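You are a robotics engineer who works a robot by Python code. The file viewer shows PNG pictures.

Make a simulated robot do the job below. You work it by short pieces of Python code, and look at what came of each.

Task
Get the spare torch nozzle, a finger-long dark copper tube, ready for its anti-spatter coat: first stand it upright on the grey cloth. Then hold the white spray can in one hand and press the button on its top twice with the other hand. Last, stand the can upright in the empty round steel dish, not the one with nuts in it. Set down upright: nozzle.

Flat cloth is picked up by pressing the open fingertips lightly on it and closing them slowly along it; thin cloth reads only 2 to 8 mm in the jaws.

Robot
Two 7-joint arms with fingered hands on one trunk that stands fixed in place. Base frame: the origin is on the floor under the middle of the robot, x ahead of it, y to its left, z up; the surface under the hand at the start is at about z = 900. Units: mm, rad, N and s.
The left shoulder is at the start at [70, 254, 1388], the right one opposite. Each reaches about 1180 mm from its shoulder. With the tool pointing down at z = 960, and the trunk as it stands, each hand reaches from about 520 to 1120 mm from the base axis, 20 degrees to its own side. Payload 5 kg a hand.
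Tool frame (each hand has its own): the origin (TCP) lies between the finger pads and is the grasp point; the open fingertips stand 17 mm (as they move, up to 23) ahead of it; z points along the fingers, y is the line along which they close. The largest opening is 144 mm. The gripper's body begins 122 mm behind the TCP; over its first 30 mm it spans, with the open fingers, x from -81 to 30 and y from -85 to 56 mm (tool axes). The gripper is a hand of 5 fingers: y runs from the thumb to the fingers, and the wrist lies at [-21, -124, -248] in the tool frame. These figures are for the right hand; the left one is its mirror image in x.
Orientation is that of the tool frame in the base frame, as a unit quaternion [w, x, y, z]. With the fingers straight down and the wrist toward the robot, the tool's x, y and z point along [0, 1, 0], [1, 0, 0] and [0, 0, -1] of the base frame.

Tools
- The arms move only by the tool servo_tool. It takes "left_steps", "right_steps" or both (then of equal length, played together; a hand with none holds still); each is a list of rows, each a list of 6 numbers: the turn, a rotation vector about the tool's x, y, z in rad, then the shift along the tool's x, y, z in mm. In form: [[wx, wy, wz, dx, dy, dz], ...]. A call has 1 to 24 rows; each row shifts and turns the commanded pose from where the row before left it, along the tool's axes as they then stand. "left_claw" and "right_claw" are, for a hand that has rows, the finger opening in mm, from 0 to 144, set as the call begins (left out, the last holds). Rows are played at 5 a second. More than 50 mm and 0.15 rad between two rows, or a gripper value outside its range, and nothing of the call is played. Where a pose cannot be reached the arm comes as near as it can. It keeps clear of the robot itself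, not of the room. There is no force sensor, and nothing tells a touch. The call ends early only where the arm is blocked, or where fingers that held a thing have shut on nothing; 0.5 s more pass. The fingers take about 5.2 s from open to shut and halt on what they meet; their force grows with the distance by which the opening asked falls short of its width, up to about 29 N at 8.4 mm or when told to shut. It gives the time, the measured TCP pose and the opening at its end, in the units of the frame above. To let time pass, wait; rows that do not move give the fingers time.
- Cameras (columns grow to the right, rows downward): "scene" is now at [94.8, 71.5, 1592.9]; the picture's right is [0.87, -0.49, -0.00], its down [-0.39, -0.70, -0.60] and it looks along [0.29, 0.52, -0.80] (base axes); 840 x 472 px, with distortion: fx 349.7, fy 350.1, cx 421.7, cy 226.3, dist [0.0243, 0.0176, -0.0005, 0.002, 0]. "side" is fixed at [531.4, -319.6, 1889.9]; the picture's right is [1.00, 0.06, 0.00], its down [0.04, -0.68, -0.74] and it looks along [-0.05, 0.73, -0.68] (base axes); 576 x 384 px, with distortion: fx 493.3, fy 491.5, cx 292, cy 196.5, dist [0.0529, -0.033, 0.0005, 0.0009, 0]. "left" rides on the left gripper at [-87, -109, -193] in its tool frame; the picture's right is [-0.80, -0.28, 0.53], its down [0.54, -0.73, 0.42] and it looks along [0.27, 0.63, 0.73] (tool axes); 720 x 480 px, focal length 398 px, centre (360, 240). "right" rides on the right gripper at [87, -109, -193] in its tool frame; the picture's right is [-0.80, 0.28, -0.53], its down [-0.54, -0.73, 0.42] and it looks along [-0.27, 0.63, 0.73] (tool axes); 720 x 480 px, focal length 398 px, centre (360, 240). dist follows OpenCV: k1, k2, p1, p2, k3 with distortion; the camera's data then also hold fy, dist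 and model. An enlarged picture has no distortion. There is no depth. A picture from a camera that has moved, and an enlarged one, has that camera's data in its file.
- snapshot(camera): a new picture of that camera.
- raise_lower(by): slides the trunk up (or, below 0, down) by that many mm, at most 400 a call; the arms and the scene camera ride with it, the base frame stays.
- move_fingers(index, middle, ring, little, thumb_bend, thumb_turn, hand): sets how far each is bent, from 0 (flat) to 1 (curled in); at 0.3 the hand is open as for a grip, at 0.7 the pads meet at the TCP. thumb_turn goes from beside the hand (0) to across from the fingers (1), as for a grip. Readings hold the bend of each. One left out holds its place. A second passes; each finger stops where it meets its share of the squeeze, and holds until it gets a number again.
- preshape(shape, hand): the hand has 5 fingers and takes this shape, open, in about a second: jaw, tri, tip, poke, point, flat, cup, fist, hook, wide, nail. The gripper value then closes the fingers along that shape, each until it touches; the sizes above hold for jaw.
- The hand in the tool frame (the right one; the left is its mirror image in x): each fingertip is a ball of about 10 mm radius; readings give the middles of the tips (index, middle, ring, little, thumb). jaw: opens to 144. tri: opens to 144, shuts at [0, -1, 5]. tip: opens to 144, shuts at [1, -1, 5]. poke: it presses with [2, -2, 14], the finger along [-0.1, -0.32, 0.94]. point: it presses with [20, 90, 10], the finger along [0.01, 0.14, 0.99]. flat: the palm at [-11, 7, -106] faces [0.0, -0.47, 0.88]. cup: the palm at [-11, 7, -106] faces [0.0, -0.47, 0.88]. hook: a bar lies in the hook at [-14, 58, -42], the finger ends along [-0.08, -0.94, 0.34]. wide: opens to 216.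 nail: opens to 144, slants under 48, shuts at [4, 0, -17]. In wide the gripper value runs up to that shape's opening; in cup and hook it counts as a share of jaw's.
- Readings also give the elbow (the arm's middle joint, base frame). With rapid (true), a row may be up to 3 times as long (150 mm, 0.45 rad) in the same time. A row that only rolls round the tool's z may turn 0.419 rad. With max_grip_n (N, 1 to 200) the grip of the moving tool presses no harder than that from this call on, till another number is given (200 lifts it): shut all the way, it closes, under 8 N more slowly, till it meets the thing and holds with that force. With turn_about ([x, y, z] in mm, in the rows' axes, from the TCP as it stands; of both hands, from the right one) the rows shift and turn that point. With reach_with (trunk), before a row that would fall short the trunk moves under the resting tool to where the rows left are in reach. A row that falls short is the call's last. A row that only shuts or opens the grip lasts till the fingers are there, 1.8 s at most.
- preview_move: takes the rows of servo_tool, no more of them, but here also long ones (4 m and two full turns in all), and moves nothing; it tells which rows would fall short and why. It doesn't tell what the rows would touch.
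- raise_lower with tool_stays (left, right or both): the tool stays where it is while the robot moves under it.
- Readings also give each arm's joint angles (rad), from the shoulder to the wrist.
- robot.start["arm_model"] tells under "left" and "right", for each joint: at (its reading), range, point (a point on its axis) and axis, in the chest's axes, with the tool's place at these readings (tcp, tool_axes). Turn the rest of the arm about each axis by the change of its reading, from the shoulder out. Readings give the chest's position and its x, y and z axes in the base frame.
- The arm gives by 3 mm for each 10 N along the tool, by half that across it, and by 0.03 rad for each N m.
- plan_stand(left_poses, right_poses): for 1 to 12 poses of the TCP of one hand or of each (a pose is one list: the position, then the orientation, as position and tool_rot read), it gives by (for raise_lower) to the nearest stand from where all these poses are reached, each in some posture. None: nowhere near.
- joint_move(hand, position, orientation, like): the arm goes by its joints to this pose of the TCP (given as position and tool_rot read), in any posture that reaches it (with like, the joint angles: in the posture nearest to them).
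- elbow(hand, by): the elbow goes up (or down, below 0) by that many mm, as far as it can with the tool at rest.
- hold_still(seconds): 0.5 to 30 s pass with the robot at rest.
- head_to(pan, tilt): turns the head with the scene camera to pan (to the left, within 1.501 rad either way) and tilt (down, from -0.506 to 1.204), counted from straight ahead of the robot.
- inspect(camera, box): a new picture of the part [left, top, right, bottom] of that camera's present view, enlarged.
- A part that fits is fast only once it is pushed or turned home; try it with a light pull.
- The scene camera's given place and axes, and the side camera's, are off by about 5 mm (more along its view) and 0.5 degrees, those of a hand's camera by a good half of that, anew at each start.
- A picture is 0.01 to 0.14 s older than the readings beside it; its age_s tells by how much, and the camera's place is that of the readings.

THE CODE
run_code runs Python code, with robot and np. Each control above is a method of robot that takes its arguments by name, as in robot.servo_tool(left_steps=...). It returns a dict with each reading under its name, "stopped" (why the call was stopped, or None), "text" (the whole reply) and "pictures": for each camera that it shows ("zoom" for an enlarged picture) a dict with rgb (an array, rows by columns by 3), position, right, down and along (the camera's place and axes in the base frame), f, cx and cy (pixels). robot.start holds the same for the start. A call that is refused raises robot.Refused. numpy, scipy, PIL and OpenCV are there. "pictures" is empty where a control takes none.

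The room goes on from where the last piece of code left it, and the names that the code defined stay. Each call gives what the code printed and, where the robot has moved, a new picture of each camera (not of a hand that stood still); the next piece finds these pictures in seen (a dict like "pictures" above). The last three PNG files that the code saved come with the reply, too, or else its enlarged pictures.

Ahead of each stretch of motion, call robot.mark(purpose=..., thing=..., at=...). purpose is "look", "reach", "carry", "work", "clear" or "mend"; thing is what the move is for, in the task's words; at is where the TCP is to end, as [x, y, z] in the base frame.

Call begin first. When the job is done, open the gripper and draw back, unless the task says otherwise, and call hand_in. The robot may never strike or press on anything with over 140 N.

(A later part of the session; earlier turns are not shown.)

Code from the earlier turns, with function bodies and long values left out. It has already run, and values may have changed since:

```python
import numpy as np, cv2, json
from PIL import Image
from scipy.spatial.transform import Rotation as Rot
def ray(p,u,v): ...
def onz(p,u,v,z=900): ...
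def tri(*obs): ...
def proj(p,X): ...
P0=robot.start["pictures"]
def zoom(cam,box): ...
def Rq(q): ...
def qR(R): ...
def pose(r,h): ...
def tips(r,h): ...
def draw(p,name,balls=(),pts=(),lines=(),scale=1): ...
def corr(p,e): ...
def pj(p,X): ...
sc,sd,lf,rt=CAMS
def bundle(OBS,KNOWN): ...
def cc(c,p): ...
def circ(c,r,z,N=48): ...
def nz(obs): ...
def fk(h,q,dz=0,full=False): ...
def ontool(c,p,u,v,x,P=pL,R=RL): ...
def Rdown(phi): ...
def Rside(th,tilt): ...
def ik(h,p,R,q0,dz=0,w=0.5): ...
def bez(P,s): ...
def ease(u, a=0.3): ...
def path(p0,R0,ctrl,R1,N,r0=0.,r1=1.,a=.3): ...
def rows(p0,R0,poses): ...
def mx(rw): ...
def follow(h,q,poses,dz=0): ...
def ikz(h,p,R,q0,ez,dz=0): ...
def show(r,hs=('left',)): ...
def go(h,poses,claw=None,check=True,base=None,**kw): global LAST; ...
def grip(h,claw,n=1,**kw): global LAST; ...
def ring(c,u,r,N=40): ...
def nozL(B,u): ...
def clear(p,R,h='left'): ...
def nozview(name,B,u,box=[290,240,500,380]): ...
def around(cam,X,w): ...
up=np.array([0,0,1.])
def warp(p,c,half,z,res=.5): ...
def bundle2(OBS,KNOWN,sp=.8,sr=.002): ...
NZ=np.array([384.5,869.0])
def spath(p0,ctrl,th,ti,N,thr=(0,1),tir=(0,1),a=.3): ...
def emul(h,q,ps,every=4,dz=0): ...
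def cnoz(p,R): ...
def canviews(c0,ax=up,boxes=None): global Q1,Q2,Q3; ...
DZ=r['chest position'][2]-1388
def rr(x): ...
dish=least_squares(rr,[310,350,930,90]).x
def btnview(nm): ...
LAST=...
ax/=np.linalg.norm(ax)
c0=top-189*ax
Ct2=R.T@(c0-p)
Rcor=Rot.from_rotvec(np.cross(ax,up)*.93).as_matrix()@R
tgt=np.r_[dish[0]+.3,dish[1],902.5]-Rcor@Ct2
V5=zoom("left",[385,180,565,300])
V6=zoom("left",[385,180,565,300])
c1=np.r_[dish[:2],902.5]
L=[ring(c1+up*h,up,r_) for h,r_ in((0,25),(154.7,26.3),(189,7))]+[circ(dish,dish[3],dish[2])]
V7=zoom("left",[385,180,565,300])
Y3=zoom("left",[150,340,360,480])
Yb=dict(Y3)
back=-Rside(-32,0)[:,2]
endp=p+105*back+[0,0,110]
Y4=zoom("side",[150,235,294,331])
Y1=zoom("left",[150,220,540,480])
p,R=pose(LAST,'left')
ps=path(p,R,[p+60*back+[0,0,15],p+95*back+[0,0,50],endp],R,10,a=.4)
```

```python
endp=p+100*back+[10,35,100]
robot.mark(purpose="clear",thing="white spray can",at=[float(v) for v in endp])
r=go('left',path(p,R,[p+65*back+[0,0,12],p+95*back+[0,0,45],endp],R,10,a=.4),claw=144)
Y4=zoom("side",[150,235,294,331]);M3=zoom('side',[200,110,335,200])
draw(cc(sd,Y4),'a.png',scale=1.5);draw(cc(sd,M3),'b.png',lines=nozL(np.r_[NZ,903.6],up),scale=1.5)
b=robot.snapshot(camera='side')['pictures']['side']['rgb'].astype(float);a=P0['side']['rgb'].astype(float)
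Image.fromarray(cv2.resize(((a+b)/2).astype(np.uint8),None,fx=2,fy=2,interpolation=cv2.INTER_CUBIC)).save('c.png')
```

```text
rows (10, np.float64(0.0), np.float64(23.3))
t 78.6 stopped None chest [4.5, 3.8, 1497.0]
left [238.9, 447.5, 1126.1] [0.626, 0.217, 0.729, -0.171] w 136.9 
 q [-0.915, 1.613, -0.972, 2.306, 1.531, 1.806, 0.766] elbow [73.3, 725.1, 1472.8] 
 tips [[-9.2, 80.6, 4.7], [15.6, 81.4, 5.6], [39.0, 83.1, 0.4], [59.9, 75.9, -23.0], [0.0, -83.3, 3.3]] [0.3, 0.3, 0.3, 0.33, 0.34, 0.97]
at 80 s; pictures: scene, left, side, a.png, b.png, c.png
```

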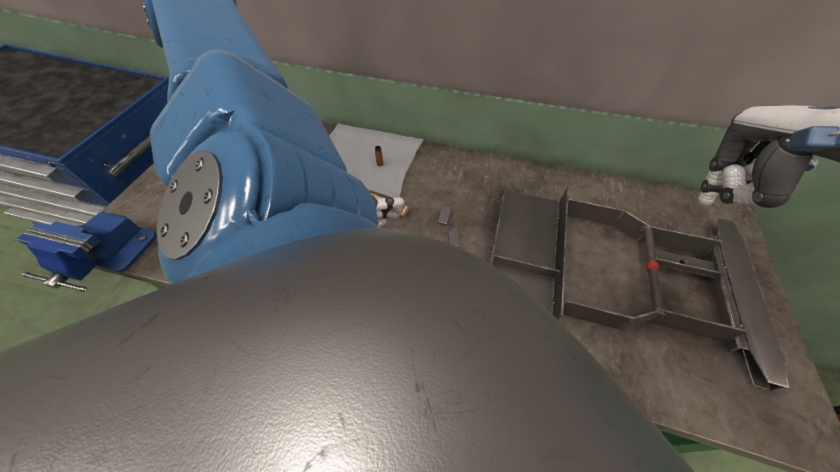

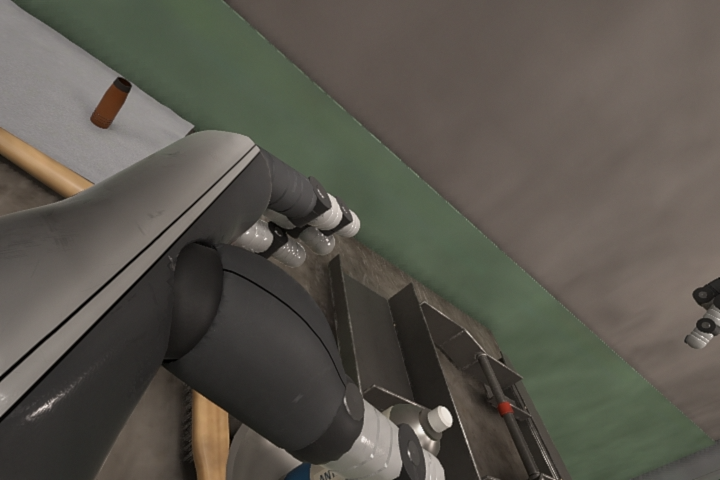

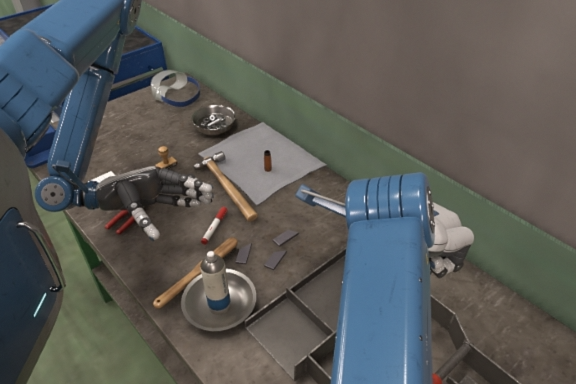

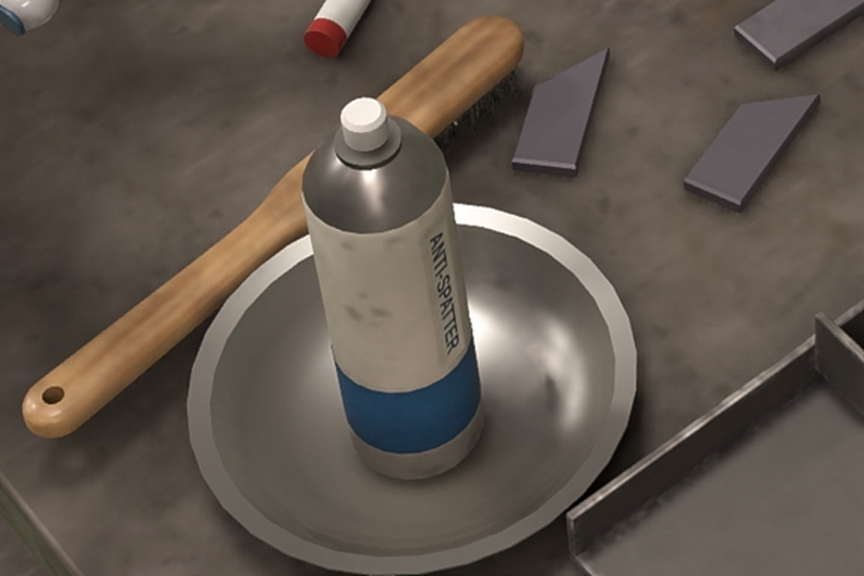

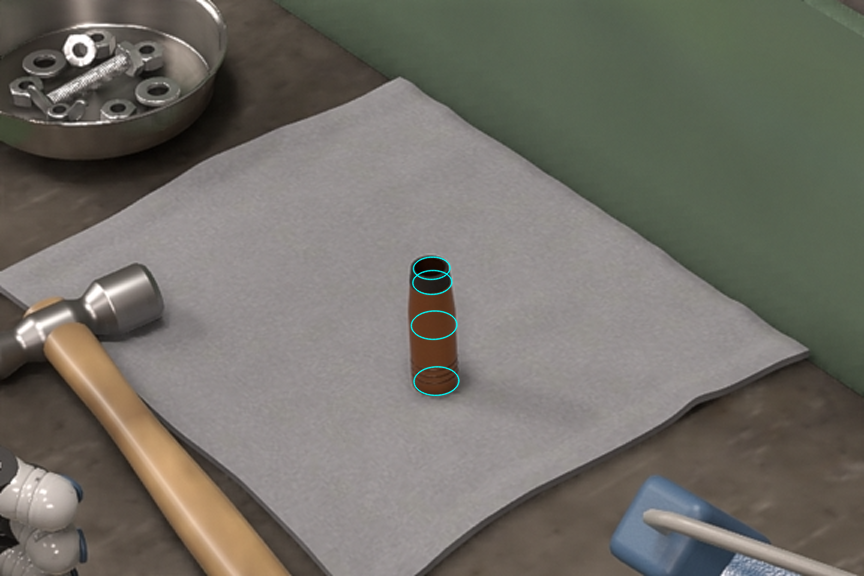

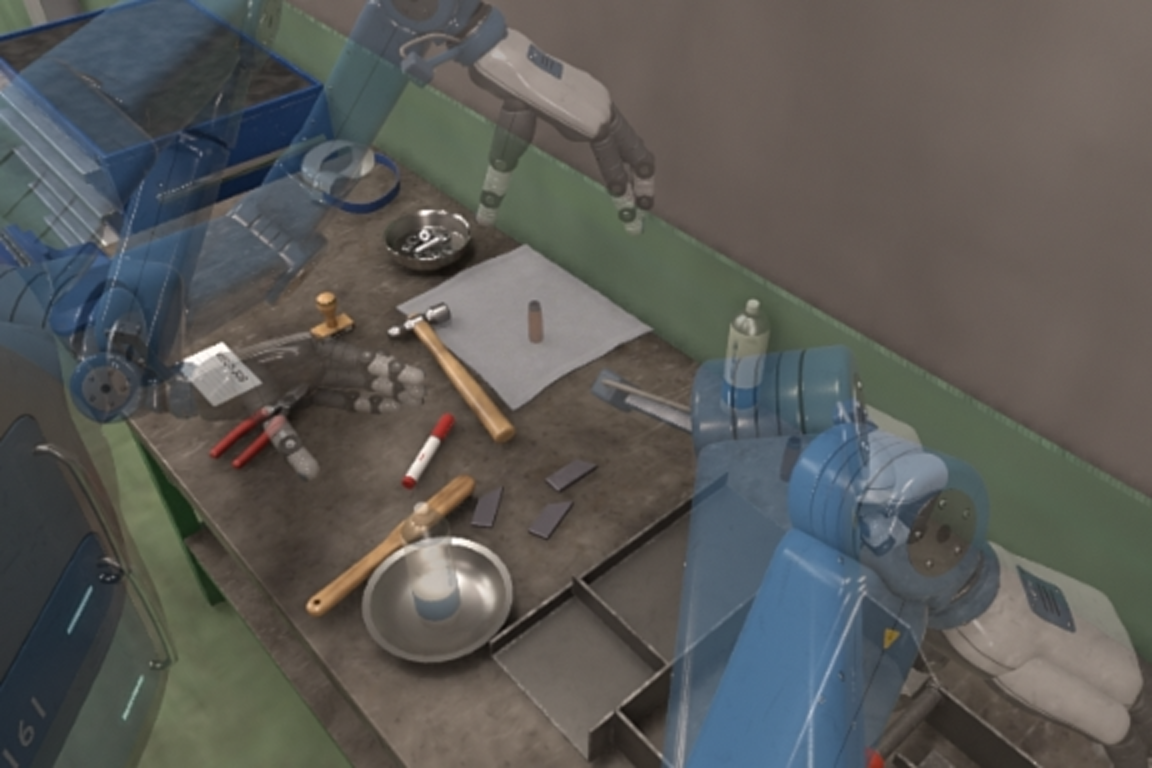

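```python
robot.mark(purpose="clear",thing="white spray can",at=[float(v) for v in LAST['right_position']])
LAST=r=robot.preshape(shape="jaw",hand="right");show(r,('left','right'))
```

```text
t 82.1 stopped None chest [4.6, 4.0, 1497.0]
left [239.2, 447.5, 1126.0] [0.626, 0.216, 0.73, -0.17] w 136.9 
 q [-0.915, 1.611, -0.972, 2.306, 1.529, 1.805, 0.766] elbow [73.3, 725.1, 1472.8] 
 tips [[-9.2, 80.6, 4.7], [15.6, 81.4, 5.6], [39.0, 83.1, 0.4], [59.9, 75.9, -23.0], [0.0, -83.3, 3.3]] [0.3, 0.3, 0.3, 0.33, 0.34, 0.97]
right [665.5, 169.9, 1275.8] [-0.002, 0.299, 0.954, -0.003] w 133.9 
 q [1.534, 0.326, -1.464, 1.787, 1.232, -1.107, 0.557] elbow [524.6, -370.9, 1484.8] 
 tips [[8.5, 80.7, 5.1], [-16.1, 77.2, 5.3], [-39.3, 75.1, 2.6], [-61.9, 69.6, -21.7], [0.0, -78.1, 4.5]] [0.31, 0.33, 0.34, 0.38, 0.34, 0.98]
at 82 s; pictures: scene, right, side
```

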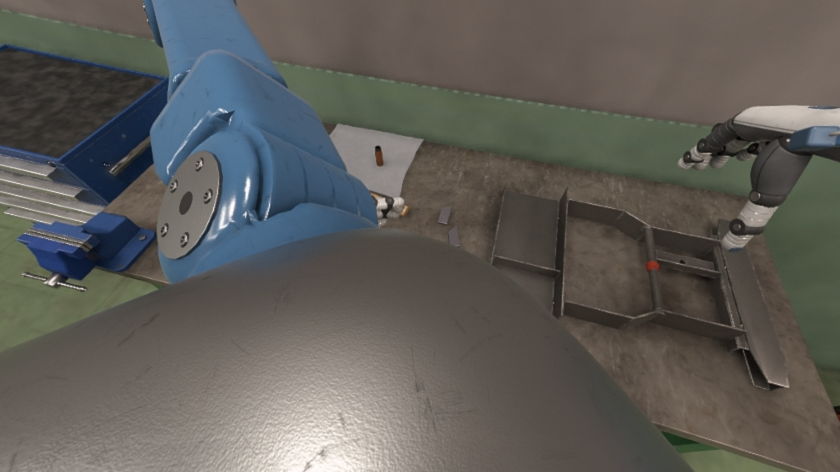

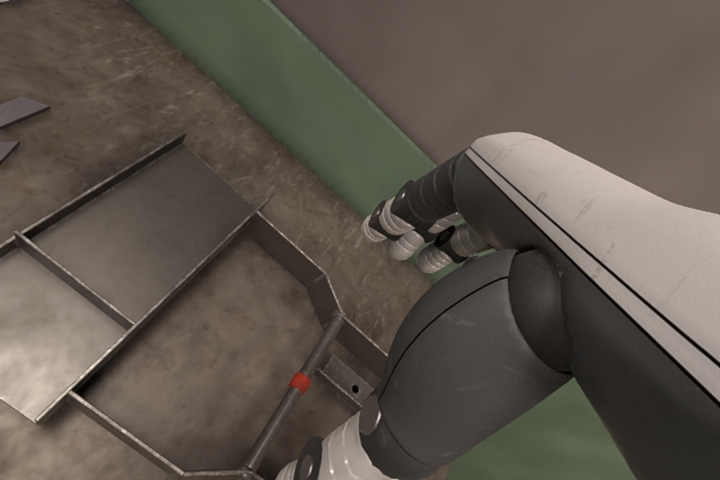

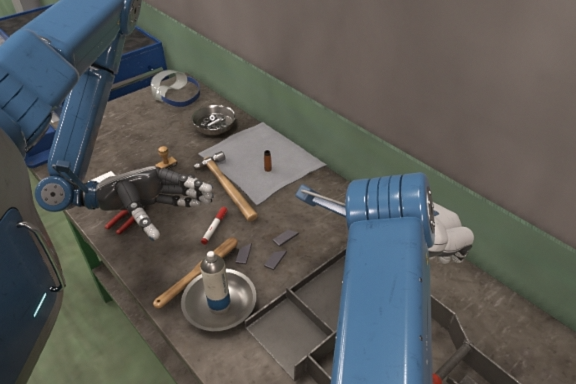

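Request:
hand_in()

```text
Handed in.
```

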